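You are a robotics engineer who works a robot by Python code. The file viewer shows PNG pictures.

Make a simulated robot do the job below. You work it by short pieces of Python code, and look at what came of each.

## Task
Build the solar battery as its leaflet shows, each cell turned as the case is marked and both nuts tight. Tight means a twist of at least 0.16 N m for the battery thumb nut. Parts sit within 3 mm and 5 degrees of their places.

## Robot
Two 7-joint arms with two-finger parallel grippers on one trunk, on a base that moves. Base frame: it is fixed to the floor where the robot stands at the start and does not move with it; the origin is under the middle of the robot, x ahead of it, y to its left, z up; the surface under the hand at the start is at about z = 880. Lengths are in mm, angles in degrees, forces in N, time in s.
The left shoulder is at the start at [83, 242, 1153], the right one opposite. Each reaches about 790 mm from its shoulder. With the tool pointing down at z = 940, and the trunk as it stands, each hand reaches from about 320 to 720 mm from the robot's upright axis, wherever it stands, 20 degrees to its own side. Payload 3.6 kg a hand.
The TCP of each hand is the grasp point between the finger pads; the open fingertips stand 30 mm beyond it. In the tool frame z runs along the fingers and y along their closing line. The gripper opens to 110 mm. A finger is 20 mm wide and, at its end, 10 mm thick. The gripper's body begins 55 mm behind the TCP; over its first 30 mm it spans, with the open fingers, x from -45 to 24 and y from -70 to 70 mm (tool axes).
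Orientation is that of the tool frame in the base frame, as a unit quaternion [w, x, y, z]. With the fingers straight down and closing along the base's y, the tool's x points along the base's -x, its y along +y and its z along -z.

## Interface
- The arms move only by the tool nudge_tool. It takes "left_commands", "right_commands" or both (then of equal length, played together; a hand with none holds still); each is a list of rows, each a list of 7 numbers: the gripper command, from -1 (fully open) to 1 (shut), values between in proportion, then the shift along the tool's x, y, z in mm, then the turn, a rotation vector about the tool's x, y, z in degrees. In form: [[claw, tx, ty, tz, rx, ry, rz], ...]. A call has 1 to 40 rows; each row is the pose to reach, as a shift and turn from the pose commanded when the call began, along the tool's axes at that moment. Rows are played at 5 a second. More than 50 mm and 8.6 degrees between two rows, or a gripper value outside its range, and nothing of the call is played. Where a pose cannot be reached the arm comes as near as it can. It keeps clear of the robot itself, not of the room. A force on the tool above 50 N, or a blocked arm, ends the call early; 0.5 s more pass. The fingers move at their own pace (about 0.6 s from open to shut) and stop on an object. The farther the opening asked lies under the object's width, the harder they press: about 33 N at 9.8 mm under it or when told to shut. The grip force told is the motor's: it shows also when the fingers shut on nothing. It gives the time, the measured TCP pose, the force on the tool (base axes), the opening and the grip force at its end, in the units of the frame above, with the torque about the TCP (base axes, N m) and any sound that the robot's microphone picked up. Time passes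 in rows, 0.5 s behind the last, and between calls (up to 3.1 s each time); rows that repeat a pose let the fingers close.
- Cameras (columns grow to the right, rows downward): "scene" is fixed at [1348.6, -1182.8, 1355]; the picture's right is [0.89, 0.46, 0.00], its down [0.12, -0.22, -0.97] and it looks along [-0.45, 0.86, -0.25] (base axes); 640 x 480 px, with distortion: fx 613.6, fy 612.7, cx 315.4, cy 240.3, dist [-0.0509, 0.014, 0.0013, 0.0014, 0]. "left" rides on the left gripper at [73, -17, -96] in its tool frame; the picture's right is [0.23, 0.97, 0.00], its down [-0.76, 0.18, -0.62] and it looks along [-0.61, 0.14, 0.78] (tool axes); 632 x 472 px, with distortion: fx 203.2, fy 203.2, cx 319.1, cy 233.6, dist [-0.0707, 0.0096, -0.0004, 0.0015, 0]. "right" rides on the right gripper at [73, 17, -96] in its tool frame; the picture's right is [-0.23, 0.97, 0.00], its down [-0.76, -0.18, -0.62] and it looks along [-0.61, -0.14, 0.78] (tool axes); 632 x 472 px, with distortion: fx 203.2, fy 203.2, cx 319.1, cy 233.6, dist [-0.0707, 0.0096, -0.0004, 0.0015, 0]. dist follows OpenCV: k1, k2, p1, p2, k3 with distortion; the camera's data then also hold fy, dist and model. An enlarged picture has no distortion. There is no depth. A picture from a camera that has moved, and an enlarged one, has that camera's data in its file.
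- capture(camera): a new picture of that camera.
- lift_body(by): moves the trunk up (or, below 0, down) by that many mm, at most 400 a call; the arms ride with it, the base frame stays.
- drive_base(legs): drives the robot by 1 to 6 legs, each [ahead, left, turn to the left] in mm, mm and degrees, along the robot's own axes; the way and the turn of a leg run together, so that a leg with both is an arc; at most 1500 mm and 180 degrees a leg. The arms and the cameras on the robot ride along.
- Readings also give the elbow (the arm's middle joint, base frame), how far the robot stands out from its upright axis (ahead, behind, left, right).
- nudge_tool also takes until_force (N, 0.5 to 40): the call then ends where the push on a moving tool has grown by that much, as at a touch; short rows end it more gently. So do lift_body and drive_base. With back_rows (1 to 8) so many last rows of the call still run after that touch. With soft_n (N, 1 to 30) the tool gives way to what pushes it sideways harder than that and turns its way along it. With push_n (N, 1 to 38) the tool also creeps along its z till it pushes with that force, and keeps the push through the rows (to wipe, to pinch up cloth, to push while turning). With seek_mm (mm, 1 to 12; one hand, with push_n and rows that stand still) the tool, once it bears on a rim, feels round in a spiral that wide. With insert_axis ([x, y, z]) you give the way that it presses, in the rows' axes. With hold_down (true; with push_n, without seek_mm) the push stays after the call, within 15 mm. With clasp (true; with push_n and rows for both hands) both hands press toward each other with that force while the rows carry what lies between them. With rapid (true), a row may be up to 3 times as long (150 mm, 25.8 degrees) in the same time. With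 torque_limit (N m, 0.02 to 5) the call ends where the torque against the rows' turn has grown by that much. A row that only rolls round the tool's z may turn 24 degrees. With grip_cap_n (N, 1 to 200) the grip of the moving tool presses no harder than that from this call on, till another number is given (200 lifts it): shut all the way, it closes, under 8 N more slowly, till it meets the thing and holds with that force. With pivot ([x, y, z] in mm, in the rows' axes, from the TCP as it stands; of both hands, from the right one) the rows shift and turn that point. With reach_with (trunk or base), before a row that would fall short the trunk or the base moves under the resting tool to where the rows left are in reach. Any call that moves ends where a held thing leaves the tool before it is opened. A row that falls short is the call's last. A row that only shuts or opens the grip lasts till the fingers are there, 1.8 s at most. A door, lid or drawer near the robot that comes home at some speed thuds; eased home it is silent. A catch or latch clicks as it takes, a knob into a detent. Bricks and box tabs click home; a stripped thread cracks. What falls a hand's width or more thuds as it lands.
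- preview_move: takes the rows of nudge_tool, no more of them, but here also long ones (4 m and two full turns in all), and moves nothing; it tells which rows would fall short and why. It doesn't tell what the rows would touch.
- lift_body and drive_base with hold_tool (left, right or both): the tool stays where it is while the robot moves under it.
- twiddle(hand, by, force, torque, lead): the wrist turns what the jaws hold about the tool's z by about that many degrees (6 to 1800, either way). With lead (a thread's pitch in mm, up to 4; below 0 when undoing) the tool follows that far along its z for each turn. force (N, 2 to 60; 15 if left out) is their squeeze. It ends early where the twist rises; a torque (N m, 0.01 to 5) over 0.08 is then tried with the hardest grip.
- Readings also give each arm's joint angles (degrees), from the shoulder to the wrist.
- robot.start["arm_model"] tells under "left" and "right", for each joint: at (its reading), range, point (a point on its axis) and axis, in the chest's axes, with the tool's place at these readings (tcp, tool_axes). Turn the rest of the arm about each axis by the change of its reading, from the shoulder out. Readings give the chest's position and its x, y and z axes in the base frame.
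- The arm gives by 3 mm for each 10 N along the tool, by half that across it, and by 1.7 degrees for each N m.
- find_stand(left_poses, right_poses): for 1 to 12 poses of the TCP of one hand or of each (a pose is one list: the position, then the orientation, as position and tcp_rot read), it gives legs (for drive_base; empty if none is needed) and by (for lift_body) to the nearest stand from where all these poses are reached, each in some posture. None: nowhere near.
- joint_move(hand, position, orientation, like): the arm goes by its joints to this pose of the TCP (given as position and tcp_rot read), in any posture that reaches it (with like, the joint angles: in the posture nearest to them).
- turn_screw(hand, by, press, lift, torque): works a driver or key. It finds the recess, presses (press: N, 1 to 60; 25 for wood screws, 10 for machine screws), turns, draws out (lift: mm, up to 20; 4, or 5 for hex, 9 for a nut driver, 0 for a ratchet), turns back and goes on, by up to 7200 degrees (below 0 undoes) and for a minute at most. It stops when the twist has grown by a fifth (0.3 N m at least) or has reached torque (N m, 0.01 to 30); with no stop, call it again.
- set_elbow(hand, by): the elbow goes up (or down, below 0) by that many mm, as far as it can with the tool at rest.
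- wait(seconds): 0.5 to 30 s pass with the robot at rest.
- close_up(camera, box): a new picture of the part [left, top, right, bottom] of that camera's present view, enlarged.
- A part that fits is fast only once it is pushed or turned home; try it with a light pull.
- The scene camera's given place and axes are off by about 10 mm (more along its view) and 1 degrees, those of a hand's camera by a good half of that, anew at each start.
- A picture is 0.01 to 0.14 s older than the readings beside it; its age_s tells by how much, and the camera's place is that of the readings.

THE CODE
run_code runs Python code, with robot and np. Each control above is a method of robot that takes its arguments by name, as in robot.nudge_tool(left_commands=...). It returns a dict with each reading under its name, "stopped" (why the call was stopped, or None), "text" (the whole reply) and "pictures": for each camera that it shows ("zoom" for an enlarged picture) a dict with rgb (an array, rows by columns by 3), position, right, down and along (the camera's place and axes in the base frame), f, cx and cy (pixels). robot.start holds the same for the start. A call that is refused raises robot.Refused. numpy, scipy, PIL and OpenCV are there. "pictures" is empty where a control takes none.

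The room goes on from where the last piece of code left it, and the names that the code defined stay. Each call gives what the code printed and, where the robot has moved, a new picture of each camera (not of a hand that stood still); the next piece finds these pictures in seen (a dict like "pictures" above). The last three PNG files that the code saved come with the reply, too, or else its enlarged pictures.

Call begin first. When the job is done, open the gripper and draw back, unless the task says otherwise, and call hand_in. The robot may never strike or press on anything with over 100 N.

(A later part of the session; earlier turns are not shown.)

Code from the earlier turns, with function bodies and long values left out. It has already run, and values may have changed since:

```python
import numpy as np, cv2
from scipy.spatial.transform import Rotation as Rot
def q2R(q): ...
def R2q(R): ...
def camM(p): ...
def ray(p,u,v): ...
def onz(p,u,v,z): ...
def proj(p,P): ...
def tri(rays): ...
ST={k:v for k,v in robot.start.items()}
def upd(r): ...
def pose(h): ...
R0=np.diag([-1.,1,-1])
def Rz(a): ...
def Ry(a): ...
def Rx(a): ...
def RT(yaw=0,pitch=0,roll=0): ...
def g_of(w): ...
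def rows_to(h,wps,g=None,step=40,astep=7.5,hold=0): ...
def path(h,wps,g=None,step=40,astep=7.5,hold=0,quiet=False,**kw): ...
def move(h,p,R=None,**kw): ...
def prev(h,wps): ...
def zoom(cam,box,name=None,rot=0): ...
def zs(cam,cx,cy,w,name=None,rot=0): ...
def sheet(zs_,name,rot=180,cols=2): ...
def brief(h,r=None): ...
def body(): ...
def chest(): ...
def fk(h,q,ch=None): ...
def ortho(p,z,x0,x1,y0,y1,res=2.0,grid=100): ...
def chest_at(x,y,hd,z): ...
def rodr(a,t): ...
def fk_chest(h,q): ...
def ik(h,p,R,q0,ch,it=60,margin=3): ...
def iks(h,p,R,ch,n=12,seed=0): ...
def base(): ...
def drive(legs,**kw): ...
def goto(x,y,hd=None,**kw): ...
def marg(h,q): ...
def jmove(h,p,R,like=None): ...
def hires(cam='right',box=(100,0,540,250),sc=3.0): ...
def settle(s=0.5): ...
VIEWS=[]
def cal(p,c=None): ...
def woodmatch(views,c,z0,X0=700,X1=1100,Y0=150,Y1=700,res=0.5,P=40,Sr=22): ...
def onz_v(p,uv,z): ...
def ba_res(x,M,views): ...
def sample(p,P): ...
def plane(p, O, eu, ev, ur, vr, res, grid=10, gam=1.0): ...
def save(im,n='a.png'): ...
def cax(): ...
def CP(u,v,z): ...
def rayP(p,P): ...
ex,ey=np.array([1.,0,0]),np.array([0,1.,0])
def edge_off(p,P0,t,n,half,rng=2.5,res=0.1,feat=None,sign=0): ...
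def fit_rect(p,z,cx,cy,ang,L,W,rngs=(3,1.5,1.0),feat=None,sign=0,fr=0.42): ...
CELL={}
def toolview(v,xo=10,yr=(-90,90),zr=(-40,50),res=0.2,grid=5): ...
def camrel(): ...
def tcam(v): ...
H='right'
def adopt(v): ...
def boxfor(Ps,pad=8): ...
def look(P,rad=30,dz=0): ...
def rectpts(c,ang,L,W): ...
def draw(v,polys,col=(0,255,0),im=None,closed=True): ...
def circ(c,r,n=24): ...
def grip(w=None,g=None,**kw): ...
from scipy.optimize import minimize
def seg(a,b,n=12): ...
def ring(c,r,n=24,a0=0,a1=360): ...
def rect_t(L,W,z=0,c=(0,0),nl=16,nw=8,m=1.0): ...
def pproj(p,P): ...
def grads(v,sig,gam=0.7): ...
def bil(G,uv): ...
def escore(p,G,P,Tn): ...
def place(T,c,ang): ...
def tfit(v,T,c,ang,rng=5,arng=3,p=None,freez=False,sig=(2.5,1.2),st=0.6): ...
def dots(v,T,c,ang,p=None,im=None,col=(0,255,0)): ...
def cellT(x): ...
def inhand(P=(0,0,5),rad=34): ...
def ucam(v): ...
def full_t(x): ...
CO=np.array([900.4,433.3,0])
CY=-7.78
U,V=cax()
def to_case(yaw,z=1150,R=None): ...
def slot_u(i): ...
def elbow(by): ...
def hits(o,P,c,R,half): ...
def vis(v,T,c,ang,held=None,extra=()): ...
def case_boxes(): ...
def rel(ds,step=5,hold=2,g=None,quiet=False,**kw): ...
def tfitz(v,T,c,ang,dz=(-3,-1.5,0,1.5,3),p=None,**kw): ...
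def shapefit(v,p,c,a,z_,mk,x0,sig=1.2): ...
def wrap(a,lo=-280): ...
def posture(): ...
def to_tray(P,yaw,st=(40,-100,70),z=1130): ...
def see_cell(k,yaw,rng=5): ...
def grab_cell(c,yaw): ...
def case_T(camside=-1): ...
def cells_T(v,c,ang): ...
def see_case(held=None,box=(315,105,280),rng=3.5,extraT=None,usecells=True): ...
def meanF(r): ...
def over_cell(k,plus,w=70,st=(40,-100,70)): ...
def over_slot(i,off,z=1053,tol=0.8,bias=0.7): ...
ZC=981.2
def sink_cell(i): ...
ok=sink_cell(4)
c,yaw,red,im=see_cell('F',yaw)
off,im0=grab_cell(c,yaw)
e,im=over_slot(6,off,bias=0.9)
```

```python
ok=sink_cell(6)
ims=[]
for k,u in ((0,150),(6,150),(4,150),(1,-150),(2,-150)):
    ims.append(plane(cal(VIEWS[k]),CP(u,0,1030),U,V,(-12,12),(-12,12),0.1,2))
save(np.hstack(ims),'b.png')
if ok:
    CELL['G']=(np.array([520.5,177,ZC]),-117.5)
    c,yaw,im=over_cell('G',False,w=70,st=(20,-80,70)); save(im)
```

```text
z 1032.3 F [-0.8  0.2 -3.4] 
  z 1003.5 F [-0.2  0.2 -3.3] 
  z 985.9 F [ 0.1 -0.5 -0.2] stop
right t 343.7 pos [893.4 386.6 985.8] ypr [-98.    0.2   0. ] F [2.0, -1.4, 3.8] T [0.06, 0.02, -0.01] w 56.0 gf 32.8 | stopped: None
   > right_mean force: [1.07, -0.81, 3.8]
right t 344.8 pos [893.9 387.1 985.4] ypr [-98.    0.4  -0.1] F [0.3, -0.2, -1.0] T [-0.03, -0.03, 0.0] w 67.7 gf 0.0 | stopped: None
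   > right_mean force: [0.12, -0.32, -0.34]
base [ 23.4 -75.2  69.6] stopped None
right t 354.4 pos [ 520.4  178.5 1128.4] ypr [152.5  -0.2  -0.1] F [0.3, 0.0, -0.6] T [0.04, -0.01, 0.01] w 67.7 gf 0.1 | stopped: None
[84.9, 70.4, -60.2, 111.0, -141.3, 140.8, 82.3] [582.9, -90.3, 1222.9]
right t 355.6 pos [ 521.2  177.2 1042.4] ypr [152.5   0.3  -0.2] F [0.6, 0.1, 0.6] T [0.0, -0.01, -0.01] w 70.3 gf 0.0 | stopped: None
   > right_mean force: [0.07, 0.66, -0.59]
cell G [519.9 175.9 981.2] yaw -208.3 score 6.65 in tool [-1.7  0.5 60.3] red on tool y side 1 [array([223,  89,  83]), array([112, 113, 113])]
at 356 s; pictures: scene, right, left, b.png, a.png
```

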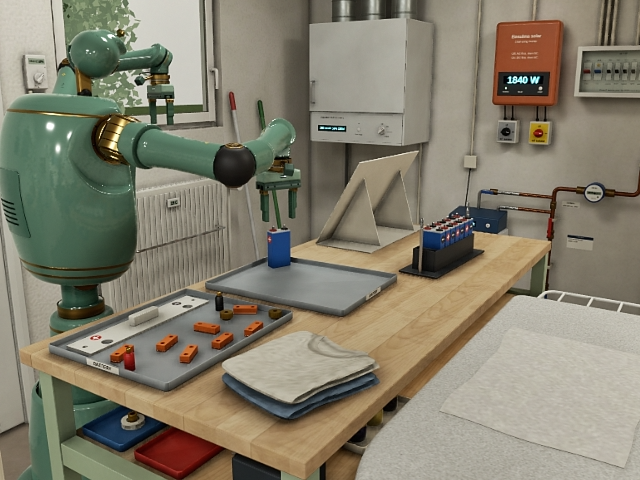

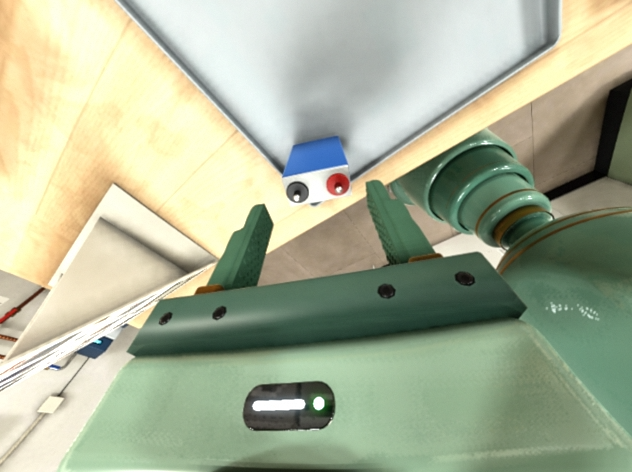

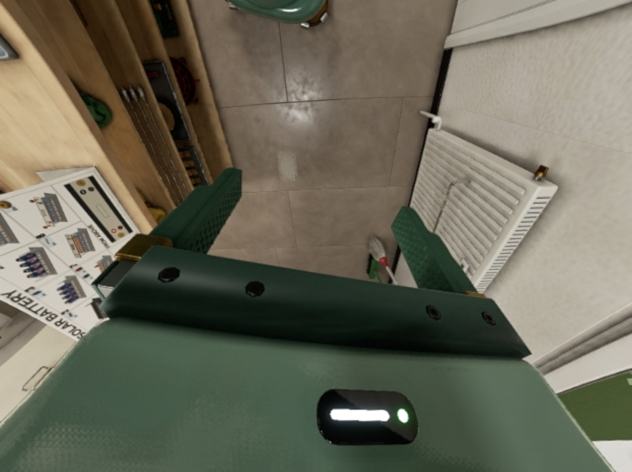

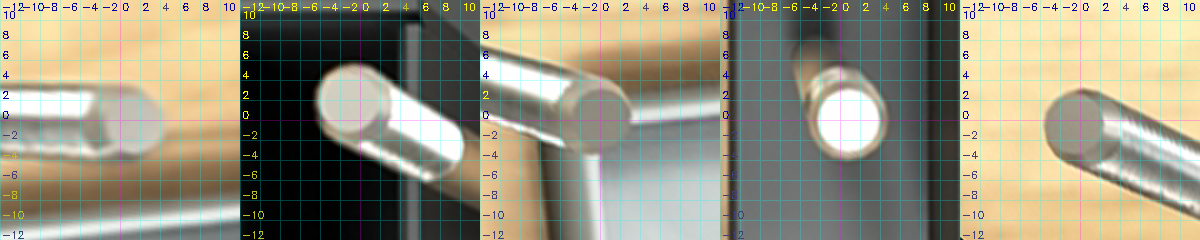

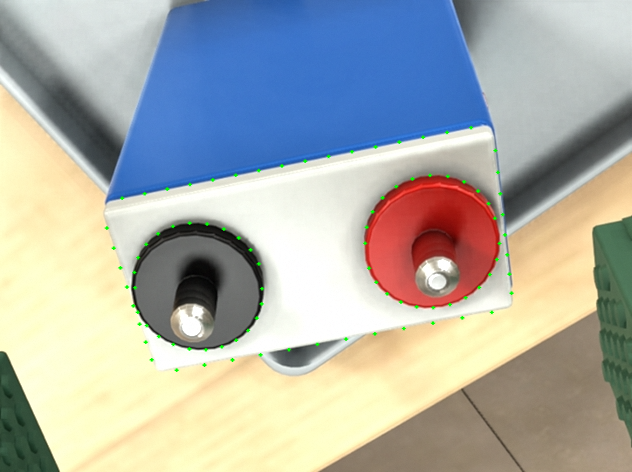

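```python
off,im0=grab_cell(c,yaw)
to_case(CY-90)
e,im=over_slot(8,off,bias=0.9); save(np.hstack([im0,im])); print(e,ST['right_joint angles'])
```

```text
right t 358.4 pos [519.  177.  982.5] ypr [151.5  -0.1   0.3] F [0.6, -0.6, -1.2] T [-0.01, 0.02, 0.03] w 70.3 gf 0.1 | stopped: None
right t 359.9 pos [519.4 177.  982.6] ypr [151.5  -0.2   0.2] F [-0.8, 0.9, 1.2] T [0.05, 0.03, -0.02] w 56.0 gf 9.7 | stopped: None
   > right_mean force: [0.01, 0.19, 0.24]
right t 360.1 pos [519.4 177.  982.6] ypr [151.5  -0.1   0.3] F [-1.1, -0.4, 1.6] T [0.0, -0.07, 0.02] w 55.8 gf 32.5 | stopped: None
   > right_mean force: [-0.83, 0.25, 1.07]
in hand [-0.2 -0.3 -1.4] 5.36 [-0.4 -0.2 -1. ] 5.44
right t 362.1 pos [ 518.2  174.5 1117.2] ypr [151.5  -0.1   0.2] F [0.9, 0.2, -2.4] T [0.0, -0.01, 0.03] w 55.8 gf 32.5 | stopped: None
right t 365.8 pos [ 748.1  -32.5 1149.9] ypr [-97.9  -0.1  -0.1] F [0.2, -0.8, -3.7] T [-0.04, -0.01, 0.0] w 55.8 gf 32.9 | stopped: None
base [160.8 364.2  69.2] stopped None
[81.3, 98.5, -58.1, 81.4, -142.5, 137.2, -81.6] [692.3, 207.0, 1255.8]
right t 374.7 pos [ 884.7  319.3 1111.8] ypr [-97.9   0.1   0.1] F [0.0, -0.3, -3.6] T [0.01, 0.01, 0.0] w 55.8 gf 32.3 | stopped: None
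   > right_mean force: [0.01, -0.28, -3.06]
case seen at [899.6 432.3] yaw -7.6 n 252 score 7.11 | TCP in case frame [115.96, -0.68, 1111.33] ypr [-0.09, 0.12, 0.06]
case seen at [899.5 433.2] yaw -7.63 n 258 score 7.02 | TCP in case frame [113.04, 0.1, 1111.81] ypr [0.24, -0.12, -0.18]
right t 378.4 pos [ 885.7  322.6 1052.8] ypr [-97.9   0.1  -0.4] F [-0.1, 0.4, -3.2] T [0.0, 0.0, -0.04] w 55.8 gf 32.6 | stopped: None
   > right_mean force: [0.12, -0.17, -3.58]
case seen at [899.5 432.6] yaw -7.63 n 195 score 6.09 | TCP in case frame [113.67, 0.43, 1053.14] ypr [-0.12, 0.05, -0.21]
[0.5 0.4 0.1] [94.5, 111.5, -87.0, 85.9, -125.6, 111.7, -74.9]
at 378 s; pictures: scene, right, left, a.png
```

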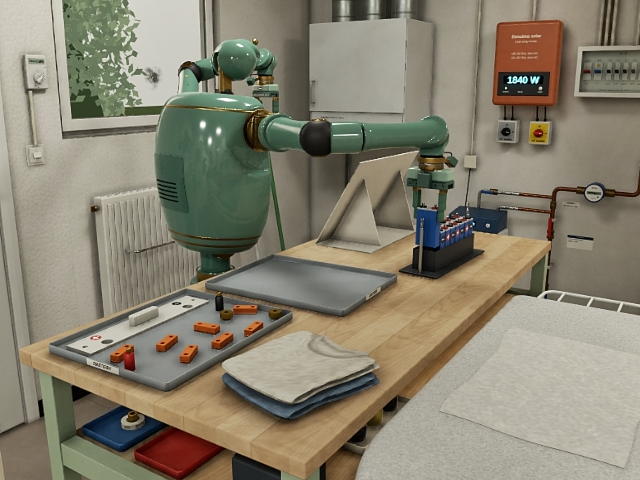

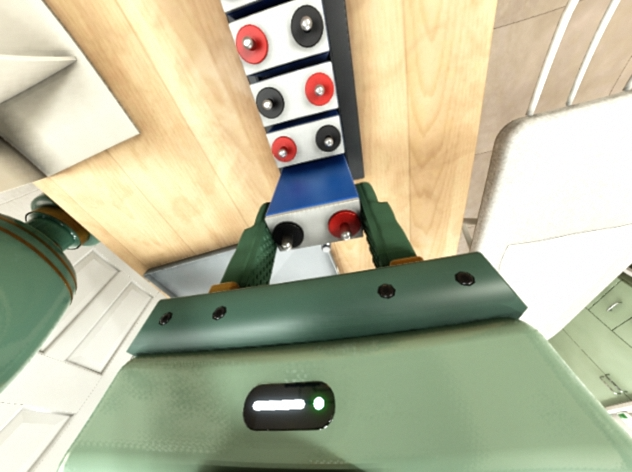

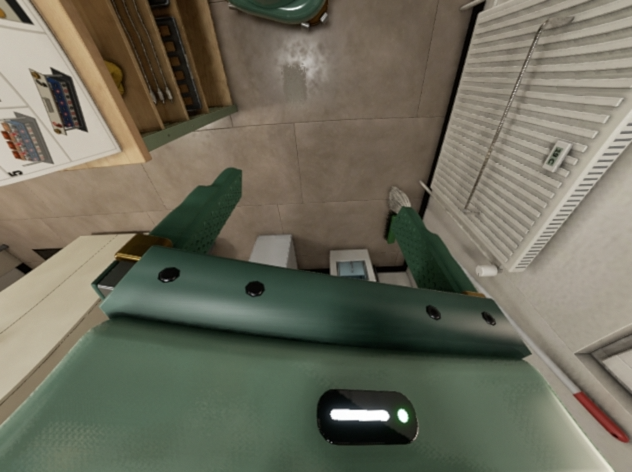

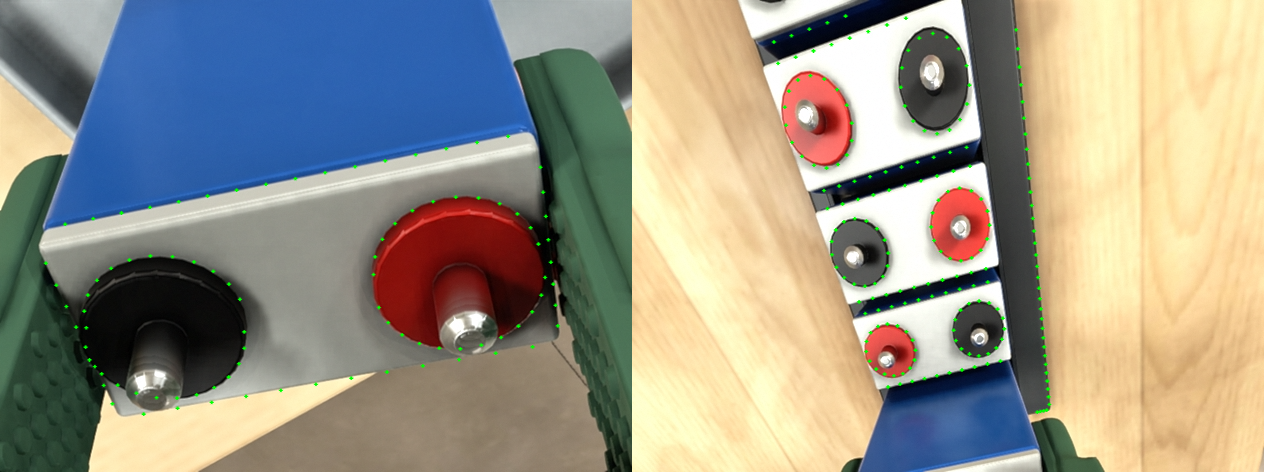

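```python
ok=sink_cell(8)
if ok:
    SV=[]
    for u in (80,10,-60):
        move(H,CP(u+45,3,1100),RT(CY-90),hold=2,quiet=True); v=hires(box=(230,0,400,200),sc=3.7); SV.append(v)
    save(np.vstack([plane(cal(v),CP(0,0,989),U,V,(-140,140),(-35,35),0.2,8) for v in SV]))
```

```text
z 1028.5 F [-0.  -0.  -3.5] 
  z 1005.6 F [-1.6 -0.9 -2.8] 
  z 988.3 F [-0.4 -0.4 -2.7] stop
right t 386.1 pos [884.5 321.  988.3] ypr [-97.9  -0.3   0.2] F [-1.0, -0.4, 2.8] T [-0.05, 0.0, -0.02] w 55.8 gf 33.3 | stopped: None
   > right_mean force: [-0.65, -0.35, 3.6]
right t 387.5 pos [884.7 321.1 988.5] ypr [-97.9  -0.3   0.1] F [0.3, -0.2, -0.3] T [0.0, 0.02, 0.02] w 67.8 gf 0.1 | stopped: None
   > right_mean force: [0.09, -0.07, -1.49]
at 392 s; pictures: scene, right, a.png
```

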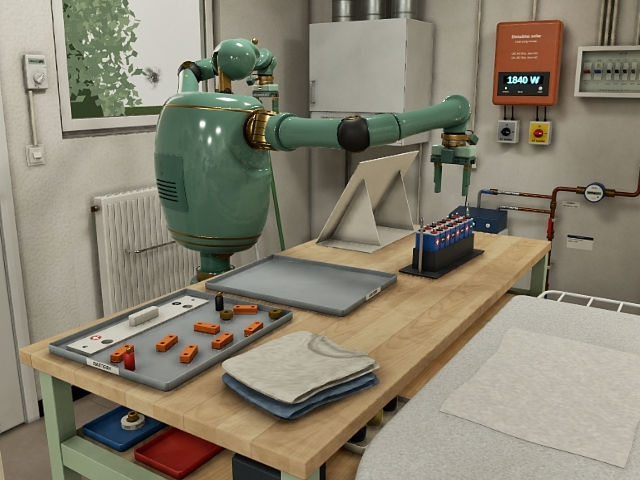

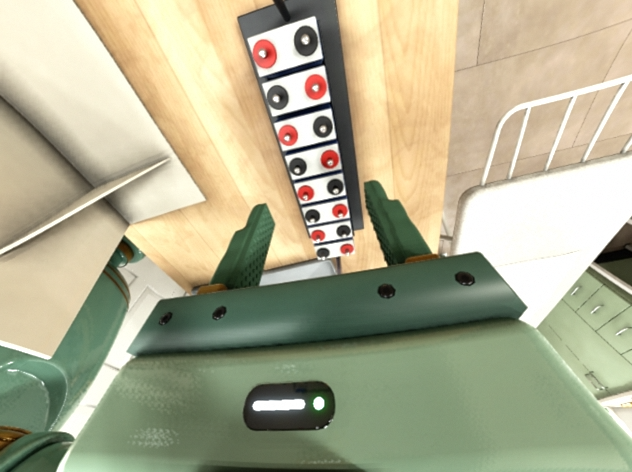

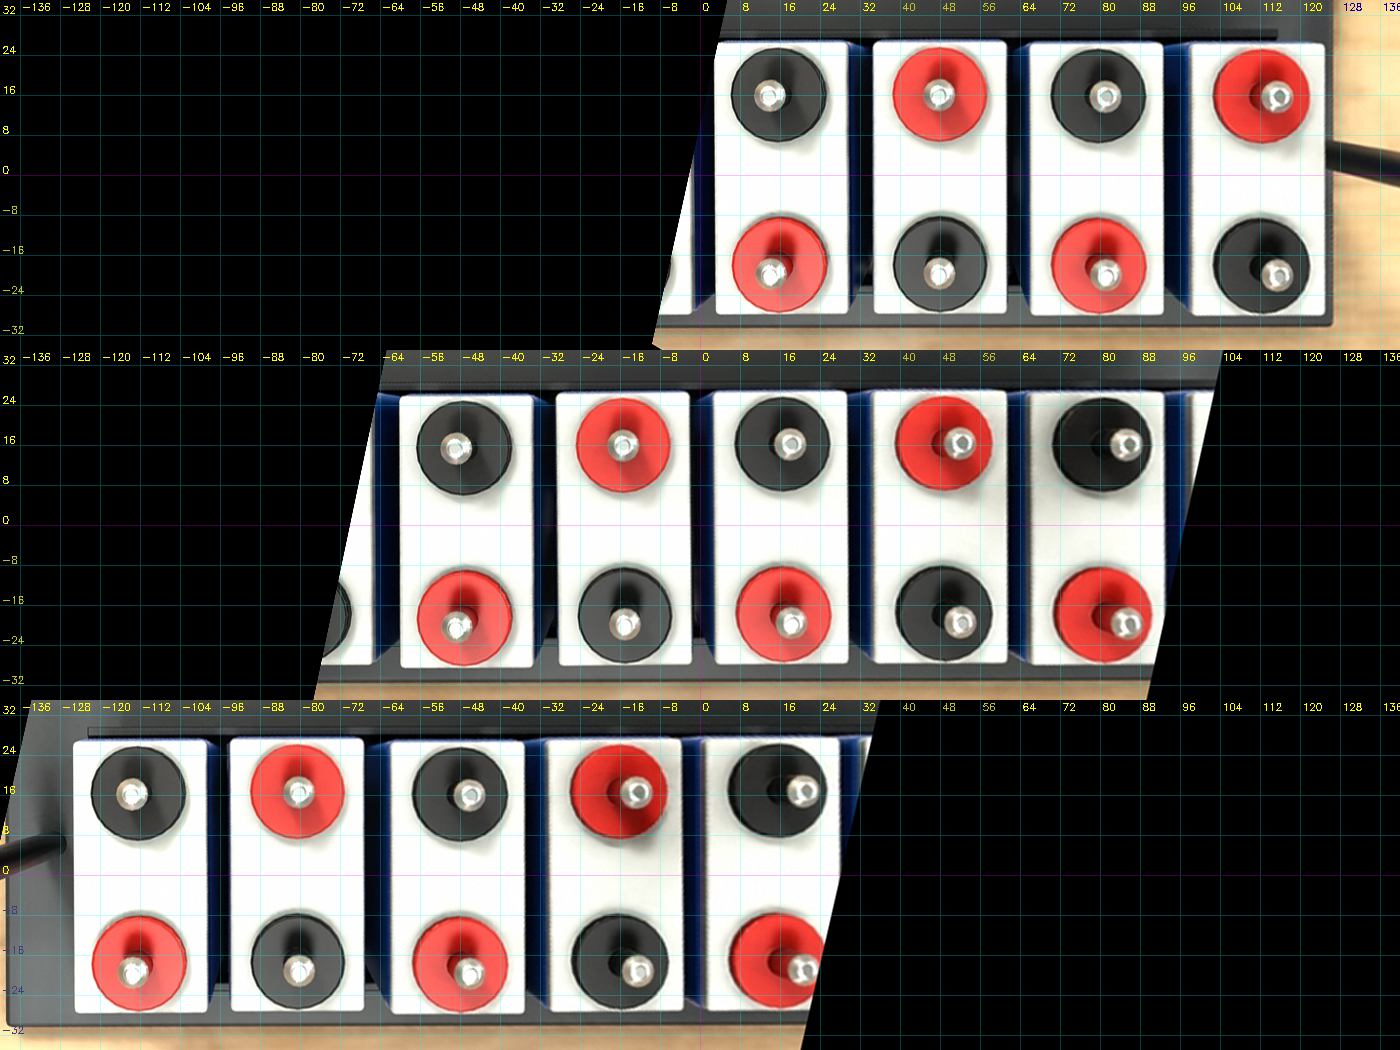

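```python
to_tray([640,-300],-150,st=(20,-480,70),z=1130); PV=[]
settle(); PV.append(hires(box=(130,0,500,250),sc=3.2))
move(H,[600,-430,1130],RT(-100),hold=2); PV.append(hires(box=(130,0,500,250),sc=3.2))
save(np.hstack([plane(cal(t),[0,0,897],ex,ey,(420,780),(-530,-110),0.45,20) for t in PV]))
```

```text
base [  22.1 -470.8   70.4] stopped None
right t 400.5 pos [ 639.7 -302.6 1131. ] ypr [-150.1   -0.1    0. ] F [0.5, -0.6, -0.1] T [0.0, 0.02, 0.01] w 67.8 gf 0.1 | stopped: None
[85.0, 89.3, -62.6, 101.7, -136.7, 134.1, 3.2] [573.8, -571.7, 1238.8]
right t 403.0 pos [ 597.5 -428.4 1129. ] ypr [-99.8  -0.2  -0.1] F [0.5, 0.3, 0.0] T [0.02, 0.04, 0.02] w 67.8 gf 0.2 | stopped: None
   > right_mean force: [-0.19, -0.31, -0.09]
at 403 s; pictures: scene, right, left, a.png
```

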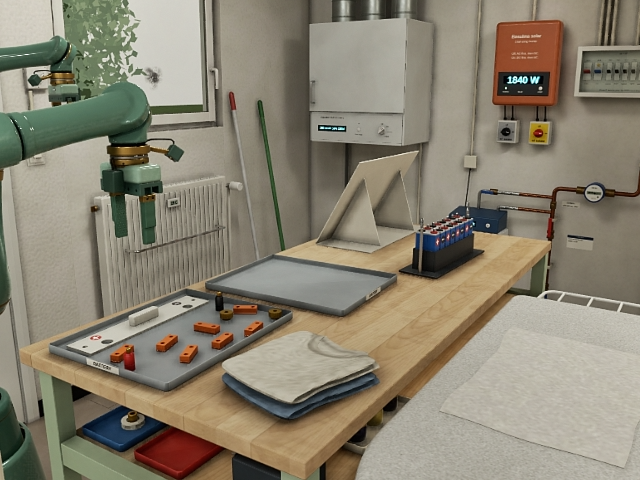

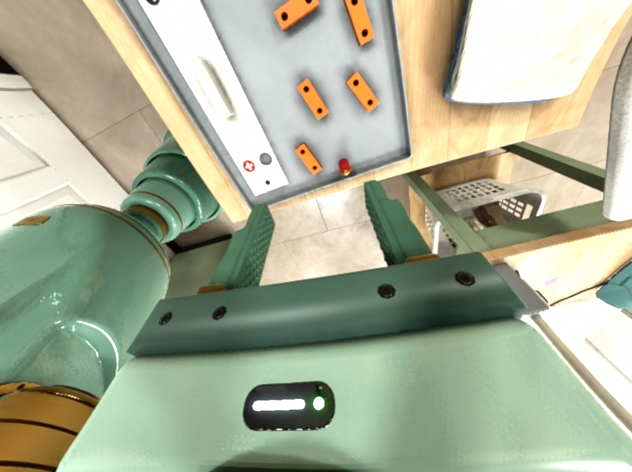

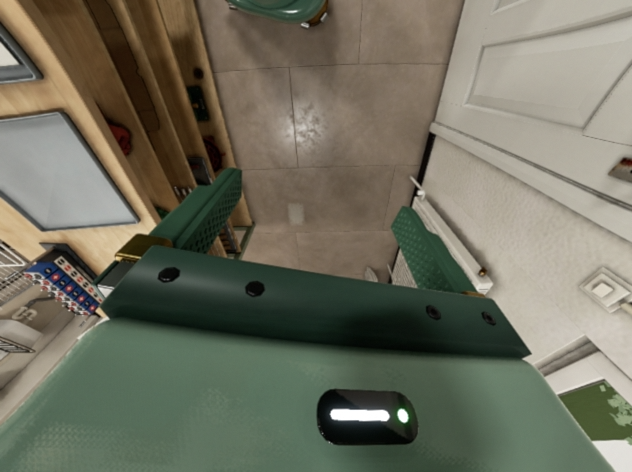

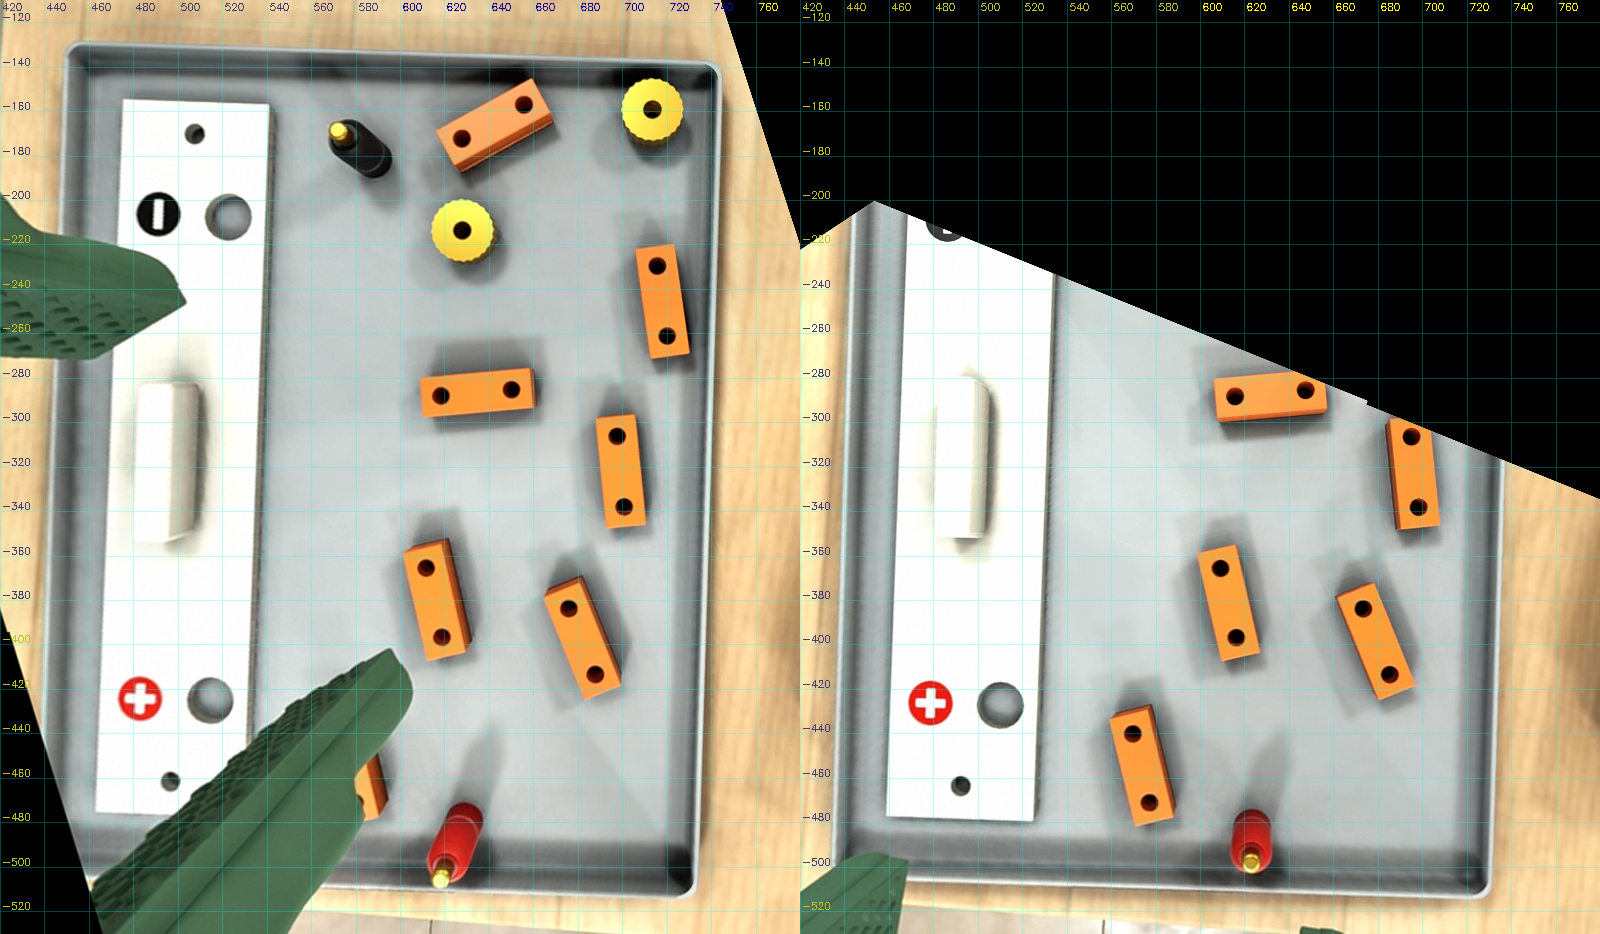

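```python
LINK={1:((641.9,-164.5),28.7),2:((718,-245.5),-81.9),3:((634.2,-286.9),4.9),4:((699.2,-322.2),-84.4),5:((615.3,-381.1),-77),6:((681.9,-398.5),-68.5),7:((573.7,-455.6),-76)}
(cx_,cy_),a=LINK[5]
move(H,[cx_,cy_,960],RT(a),g=g_of(32),hold=2); print(ST['right_joint angles'])
zl=look([cx_,cy_,897],34); pv=cal(zl)
def link_t(x):
    L,W,s,r=x; return np.vstack([rect_t(L,W,nl=16,nw=8),ring([s,0,0],r,14),ring([-s,0,0],r,14)])
c,a2,s=tfit(zl,link_t([51,17,16,3.8]),[cx_,cy_,897],a); print(c,a2,s)
for zz in (895,897):
    c1=pv['position']+(c-pv['position'])*(pv['position'][2]-zz)/(pv['position'][2]-897)
    xs,s=shapefit(zl,pv,c1,a2,zz,link_t,[51,17,16,3.8]); print(zz,np.round(xs,2).tolist(),s)
save(np.hstack([dots(zl,link_t(xs[3:]),[xs[0],xs[1],zz],xs[2]),zl['rgb']]))
zoom('scene',[100,290,290,400],'b.png');
```

```text
right t 404.6 pos [ 617.9 -382.8  958.5] ypr [-77.2   0.5   0.1] F [-0.3, -0.7, -0.8] T [-0.02, 0.01, 0.03] w 31.7 gf 0.0 | stopped: None
   > right_mean force: [0.75, 0.51, -0.84]
[83.8, 104.4, -96.0, 114.9, -120.3, 86.4, -46.6]
[ 613.  -382.8  897. ] -77.16833383031384 4.590813596594345
895 [613.25, -383.86, -77.28, 50.4, 18.83, 16.23, 4.07] 6.103184310949644
897 [613.3, -382.94, -77.29, 49.78, 18.58, 16.03, 4.02] 6.10311270556661
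at 405 s; pictures: scene, right, a.png, b.png
```

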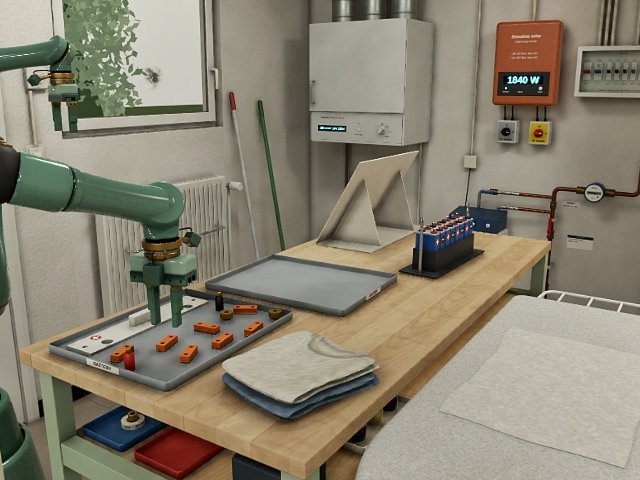

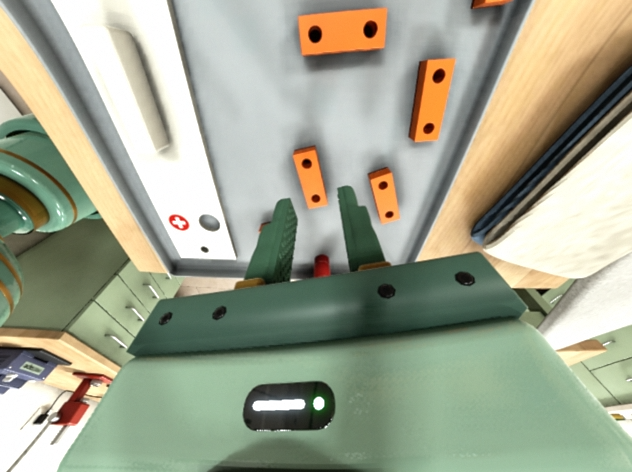

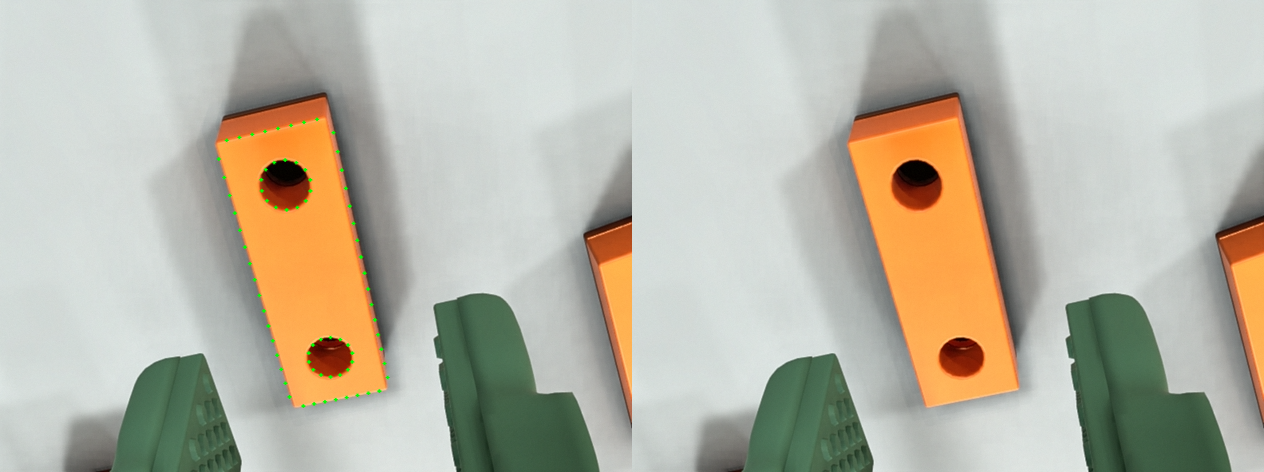

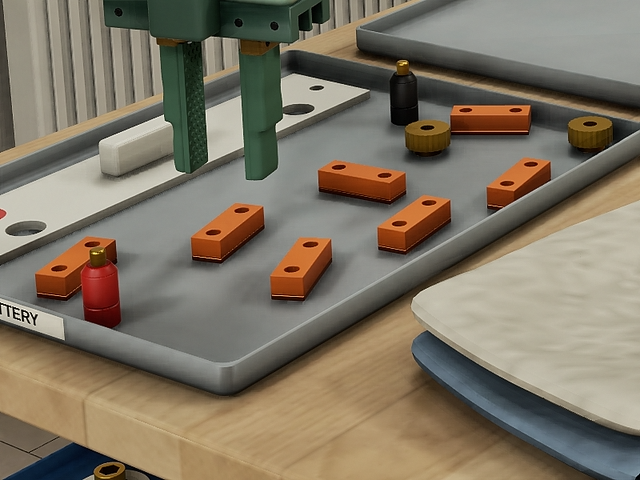

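```python
LINK_T=np.vstack([rect_t(50,17.2,nl=12,nw=8),ring([16,0,0],4,18),ring([-16,0,0],4,18)]); ZL=897.0
def see_link(k,rng=5,arng=3):
    (x_,y_),a=LINK[k]; z=look([x_,y_,ZL],34); c,a2,s=tfit(z,LINK_T,[x_,y_,ZL],a,rng=rng,arng=arng,st=0.5); LINK[k]=((c[0],c[1]),a2); p,R=pose(H)
    print('link',k,c,round(a2,1),'score',round(s,2),'in tool',R.T@(c-p)); return c,a2,dots(z,LINK_T,c,a2)
def grab_link(k,w=28,along=0,zt=914.5):
    for it in range(3):
        c,a,im=see_link(k); yaw=wrap(a,-200) if wrap(a,-200)<-20 else wrap(a-180,-200); t=c+Rz(yaw)@[along,0,0]; p,R=pose(H)
        if it and np.linalg.norm((t-p)[:2])<1.2: break
        move(H,[t[0],t[1],938],RT(yaw),g=g_of(w),step=10,hold=2,quiet=True)
    r=move(H,[t[0],t[1],zt],RT(yaw),step=5,hold=1,until_force=4); assert not r['stopped']
    z1=ST['right_position'][2]
    grip(g=1,grip_cap_n=6); grip(g=1,grip_cap_n=200); assert 14<ST['right_gripper_width']<19.5
    rel([0,0,25],step=10,hold=1)
    return link_inhand(ZL-z1)
def link_inhand(zg):
    z=inhand((0,0,-zg),30); pu=ucam(z)
    c1,a1,s1=tfit(z,LINK_T,[0,0,zg],0,rng=16,arng=0,p=pu,st=0.5); c2,a2,s2=tfit(z,LINK_T,c1,0,rng=1,arng=1.5,p=pu,freez=True)
    print('in hand',np.round(c1,2).tolist(),round(s1,2),np.round(c2,2).tolist(),round(a2,2),round(s2,2))
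    return c2,a2,dots(z,LINK_T,c2,a2,p=pu)
LINK[5]=((613.3,-382.9),-77.3)
off,oa,im=grab_link(5); save(im)
```

```text
link 5 [ 613.1 -383.   897. ] -77.2 score 5.91 in tool [ 3.3 -3.4 62.7]
link 5 [ 612.  -381.6  897. ] -77.3 score 5.94 in tool [-0.6 -0.7 40.2]
right t 407.1 pos [ 612.8 -379.9  914.8] ypr [-77.2  -0.   -0.2] F [0.4, 0.2, -0.4] T [0.03, 0.02, 0.0] w 28.0 gf 0.0 | stopped: None
right t 408.3 pos [ 612.8 -380.1  915.3] ypr [-77.1  -0.4  -0.2] F [0.1, -0.2, 1.3] T [0.05, -0.03, 0.0] w 17.5 gf 6.5 | stopped: None
   > right_mean force: [0.22, -0.07, 0.47]
right t 409.1 pos [ 612.6 -381.8  914.3] ypr [-77.1  -0.4  -0.2] F [0.1, 1.1, 1.1] T [-0.03, -0.01, -0.04] w 16.7 gf 31.7 | stopped: None
   > right_mean force: [-0.08, -0.07, 1.16]
right t 410.0 pos [ 612.9 -382.6  939.1] ypr [-77.1  -0.4  -0.2] F [-0.4, 0.3, 0.0] T [0.0, -0.04, 0.02] w 16.7 gf 32.3 | stopped: None
in hand [-0.8, 0.03, -17.8] 4.77 [-0.84, 0.0, -17.74] 0.31 4.81
at 410 s; pictures: scene, right, a.png
```

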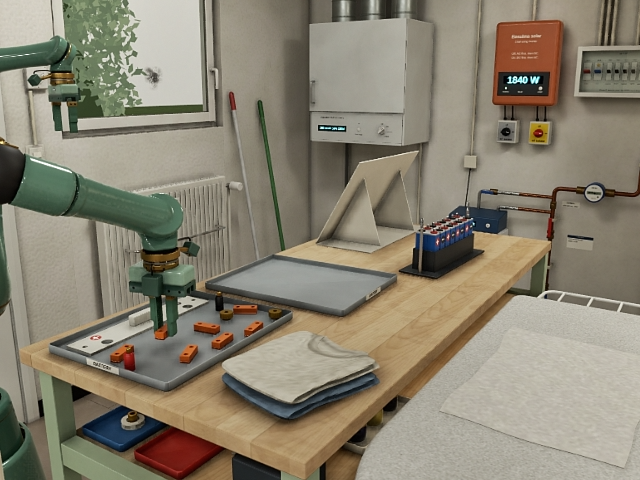

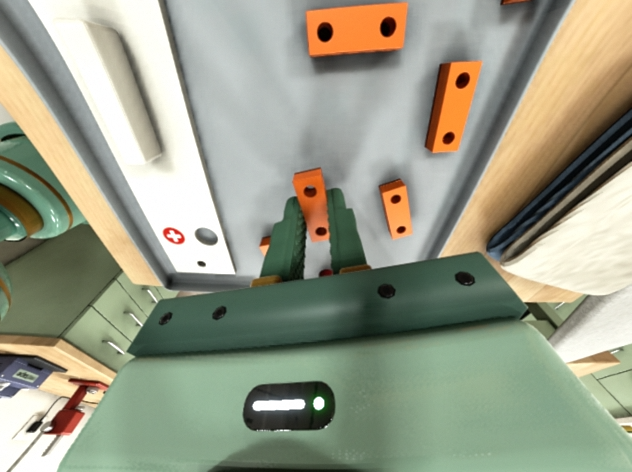

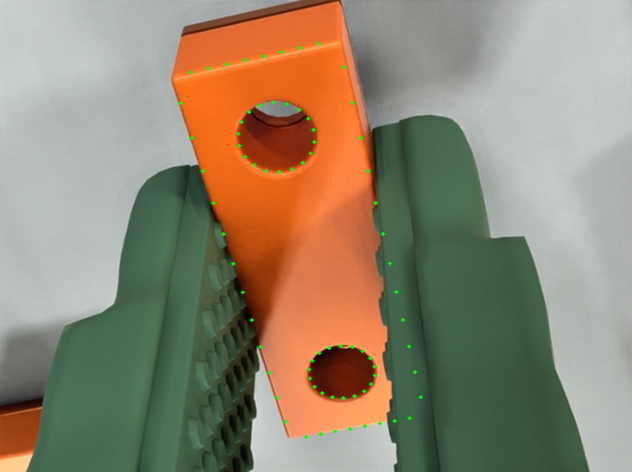

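```python
ZT=986.0; PLACED=[]   # placed: (u,v,half sizes,z centre)
def disc_T(o,u,v,r=9.45,n=9):
    a=np.degrees(np.arctan2(o[1]-v,o[0]-u))
    return np.vstack([ring([u,v,ZT+0.1],r,n,a-90,a+90),ring([u,v,ZT+2.9],r,n,a+90,a+270)])
def top_T(v,c,ang):
    o=Rz(-ang)@(cal(v)['position']-c); T=[]
    for i in range(1,9):
        u=slot_u(i)
        for s in(1,-1): T.append(disc_T(o,u,s*17.05))
    return np.vstack(T)
def see_top(held=None,box=(315,135,230),rng=3.5,quiet=False):
    z=zs(H,*box); adopt(z); Rc=Rz(CY-90)
    occ=case_boxes()[-2:]+[(CP(u,v,zc),Rc,hs) for u,v,zc,hs in PLACED]
    T=np.vstack([vis(z,rect_t(330,110,886,nl=40,nw=20),CO,CY-90,held,case_boxes()+occ),vis(z,top_T(z,CO,CY-90),CO,CY-90,held,occ)])
    c,a,s=tfit(z,T,CO,CY-90,rng=rng,arng=0,st=0.5,sig=(2.0,1.2))
    pv=cal(z); G=grads(z,1.2); p,R=pose(H); piv=np.array([p[0],p[1],0])
    def un(x): return piv+Rz(x[2])@(c-piv)+[x[0],x[1],x[3]],a+x[2]
    best=None
    for z0 in(-1.2,0,1.2):
        x0=np.array([0,0,0,z0])
        s=minimize(lambda x:-escore(pv,G,*place(T,*un(x)))+0.01*x[3]**2,x0,method='Nelder-Mead',options=dict(initial_simplex=np.vstack([x0,x0+0.3*np.eye(4)]),xatol=0.02,fatol=1e-4))
        if best is None or s.fun<best.fun: best=s
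    s=best; c,a=un(s.x); rel_=Rz(-a)@(p-c); e=Rot.from_matrix(R@R0.T).as_euler('ZYX',degrees=True)
    if not quiet: print('case',c,'yaw',round(a+90,2),'n',len(T),'score',round(-s.fun,2),'| TCP',np.round(rel_,2).tolist(),'ypr',np.round([e[0]-a,-e[1],e[2]],2).tolist())
    return z,c,a,dots(z,T,c,a)
def servo(uvz,off,held,oa=0,tol=0.6,n=4,seefn=None):
    # bring the held point 'off' (upright tool frame) to uvz (case frame)
    for it in range(n+1):
        zv,c,a,im=(seefn or see_top)(held); p,R=pose(H); e=Rz(-a)@(p+R@R0@off-c)-uvz
        ey_=Rot.from_matrix(R@R0.T).as_euler('ZYX',degrees=True); eyaw=(ey_[0]+oa-a+180)%360-180
        if (np.abs(e[:2]).max()<tol and abs(eyaw)<0.8 and max(abs(ey_[1:]))<0.7) or it==n: break
        Rn=RT(a-oa); move(H,c+Rz(a)@uvz-Rn@R0@off,Rn,hold=2,quiet=True)
    print('error',np.round(e,2).tolist(),round(eyaw,2)); return e,im,c,a
def over_link(u,v,off,oa):
    to_case(CY-90,z=1100)
    bot=off+[0,0,-15]; Rn=RT(CY-90-oa)
    move(H,CP(u,v,1068)-Rn@R0@bot,Rn,quiet=True); posture()
    r=move(H,CP(u,v,1010)-Rn@R0@bot,Rn,step=15,hold=2,quiet=True,until_force=4); assert not r['stopped']
    held=(R0@(off+[0,0,-7.5]),(27,10.5,9))
    return servo(np.array([u,v,1004.]),bot,held,oa)
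e,im,c,a=over_link(-96,17.05,off,oa); save(im); print(ST['right_joint angles'])
zoom('scene',[420,170,500,250],'b.png');
```

```text
right t 412.3 pos [ 745.6 -426.1 1101.2] ypr [-98.2   0.1   0.1] F [-0.1, 0.5, 0.0] T [0.02, 0.04, 0.0] w 16.7 gf 32.1 | stopped: None
base [160.5 368.   70.1] stopped None
[80.2, 102.7, -67.5, 85.0, -128.1, 119.9, -69.4] [688.4, 198.8, 1256.1]
elbow [720.2, 327.2, 1268.5] [118.7, 76.3, -110.7, 56.2, -124.8, 115.4, -71.1]
case [899.8 433.4   0.5] yaw -7.73 n 75 score 7.08 | TCP [-92.82, 16.67, 1041.37] ypr [-0.33, -0.02, 0.08]
case [900.8 433.6   0.8] yaw -7.65 n 70 score 6.91 | TCP [-95.76, 16.33, 1036.51] ypr [-0.3, 0.12, 0.13]
case [901.8 432.2   2.2] yaw -7.67 n 72 score 6.84 | TCP [-95.13, 17.19, 1036.95] ypr [-0.31, 0.07, 0.15]
error [0.06, 0.23, 0.21] 0.0
[107.6, 76.9, -108.9, 56.7, -115.8, 102.8, -64.7]
at 429 s; pictures: scene, right, left, a.png, b.png
```

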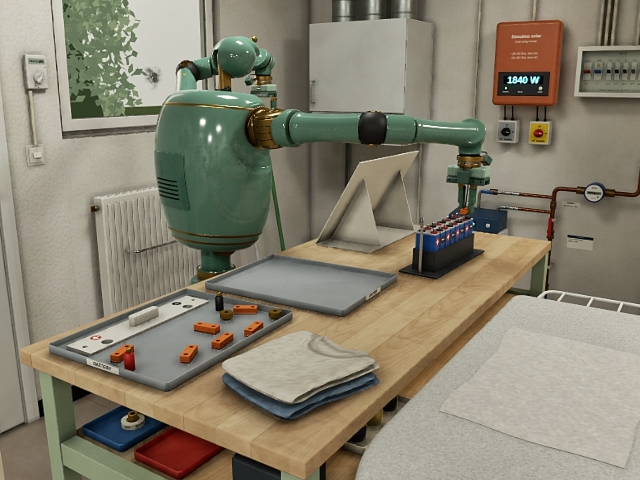

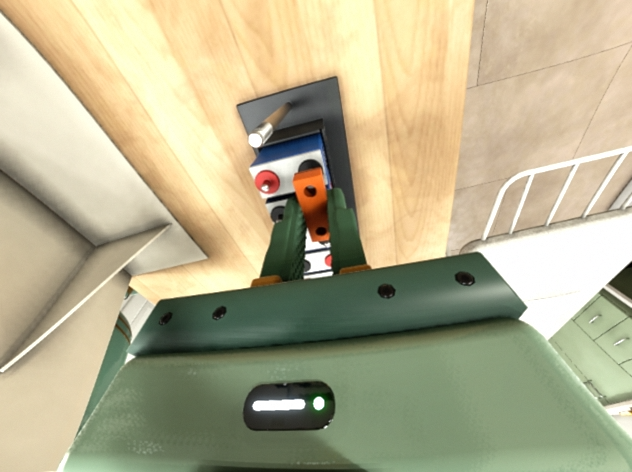

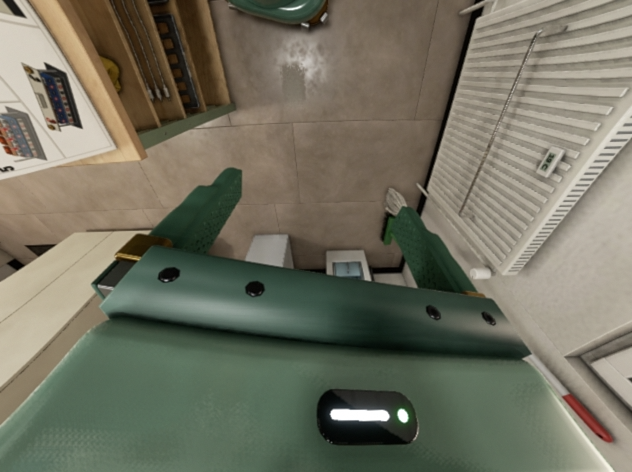

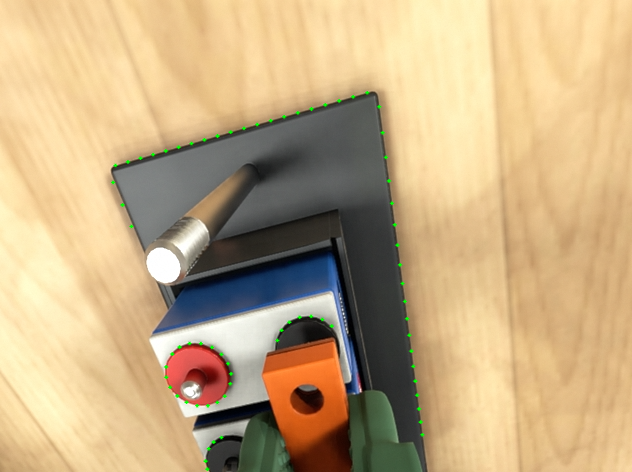

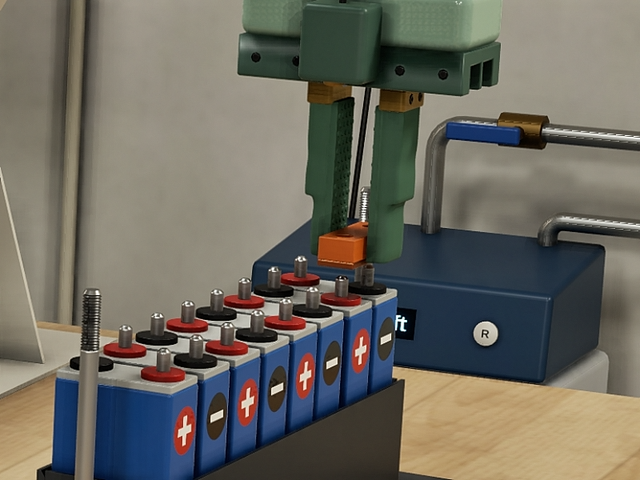

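```python
r=rel([0,0,-18],step=1.5,hold=2,until_force=5)
bot=off+[0,0,-15]; held=(R0@(off+[0,0,-7.5]),(27,10.5,9))
zv,c,a,im=see_top(held); p,R=pose(H); print(Rz(-a)@(p+R@R0@bot-c))
o2,oa2,im2=link_inhand(off[2]); save(np.hstack([im,im2]))
zoom('scene',[420,170,500,250],'b.png');
```

```text
right t 432.2 pos [ 930.9  525.8 1023. ] ypr [-98.   -0.2   0.1] F [-0.2, -0.6, 1.0] T [0.02, 0.03, -0.01] w 16.7 gf 33.0 | stopped: stopped in row 13 (right hand): the force on the tool changed by as much as was asked; the commanded pose now lies on the row's line, as far along as the tool got
   > stopped in row 13 (right hand): the force on the tool changed by as much as was asked; the commanded pose now lies on the row's line, as far along as the tool got
case [900.  433.    0.8] yaw -7.66 n 61 score 6.78 | TCP [-95.69, 17.02, 1021.94] ypr [-0.37, -0.2, 0.14]
[-96.6  17.1 989.2]
in hand [-0.84, -0.07, -17.74] 5.08 [-1.01, -0.03, -17.46] 0.08 5.12
at 432 s; pictures: scene, right, a.png, b.png
```

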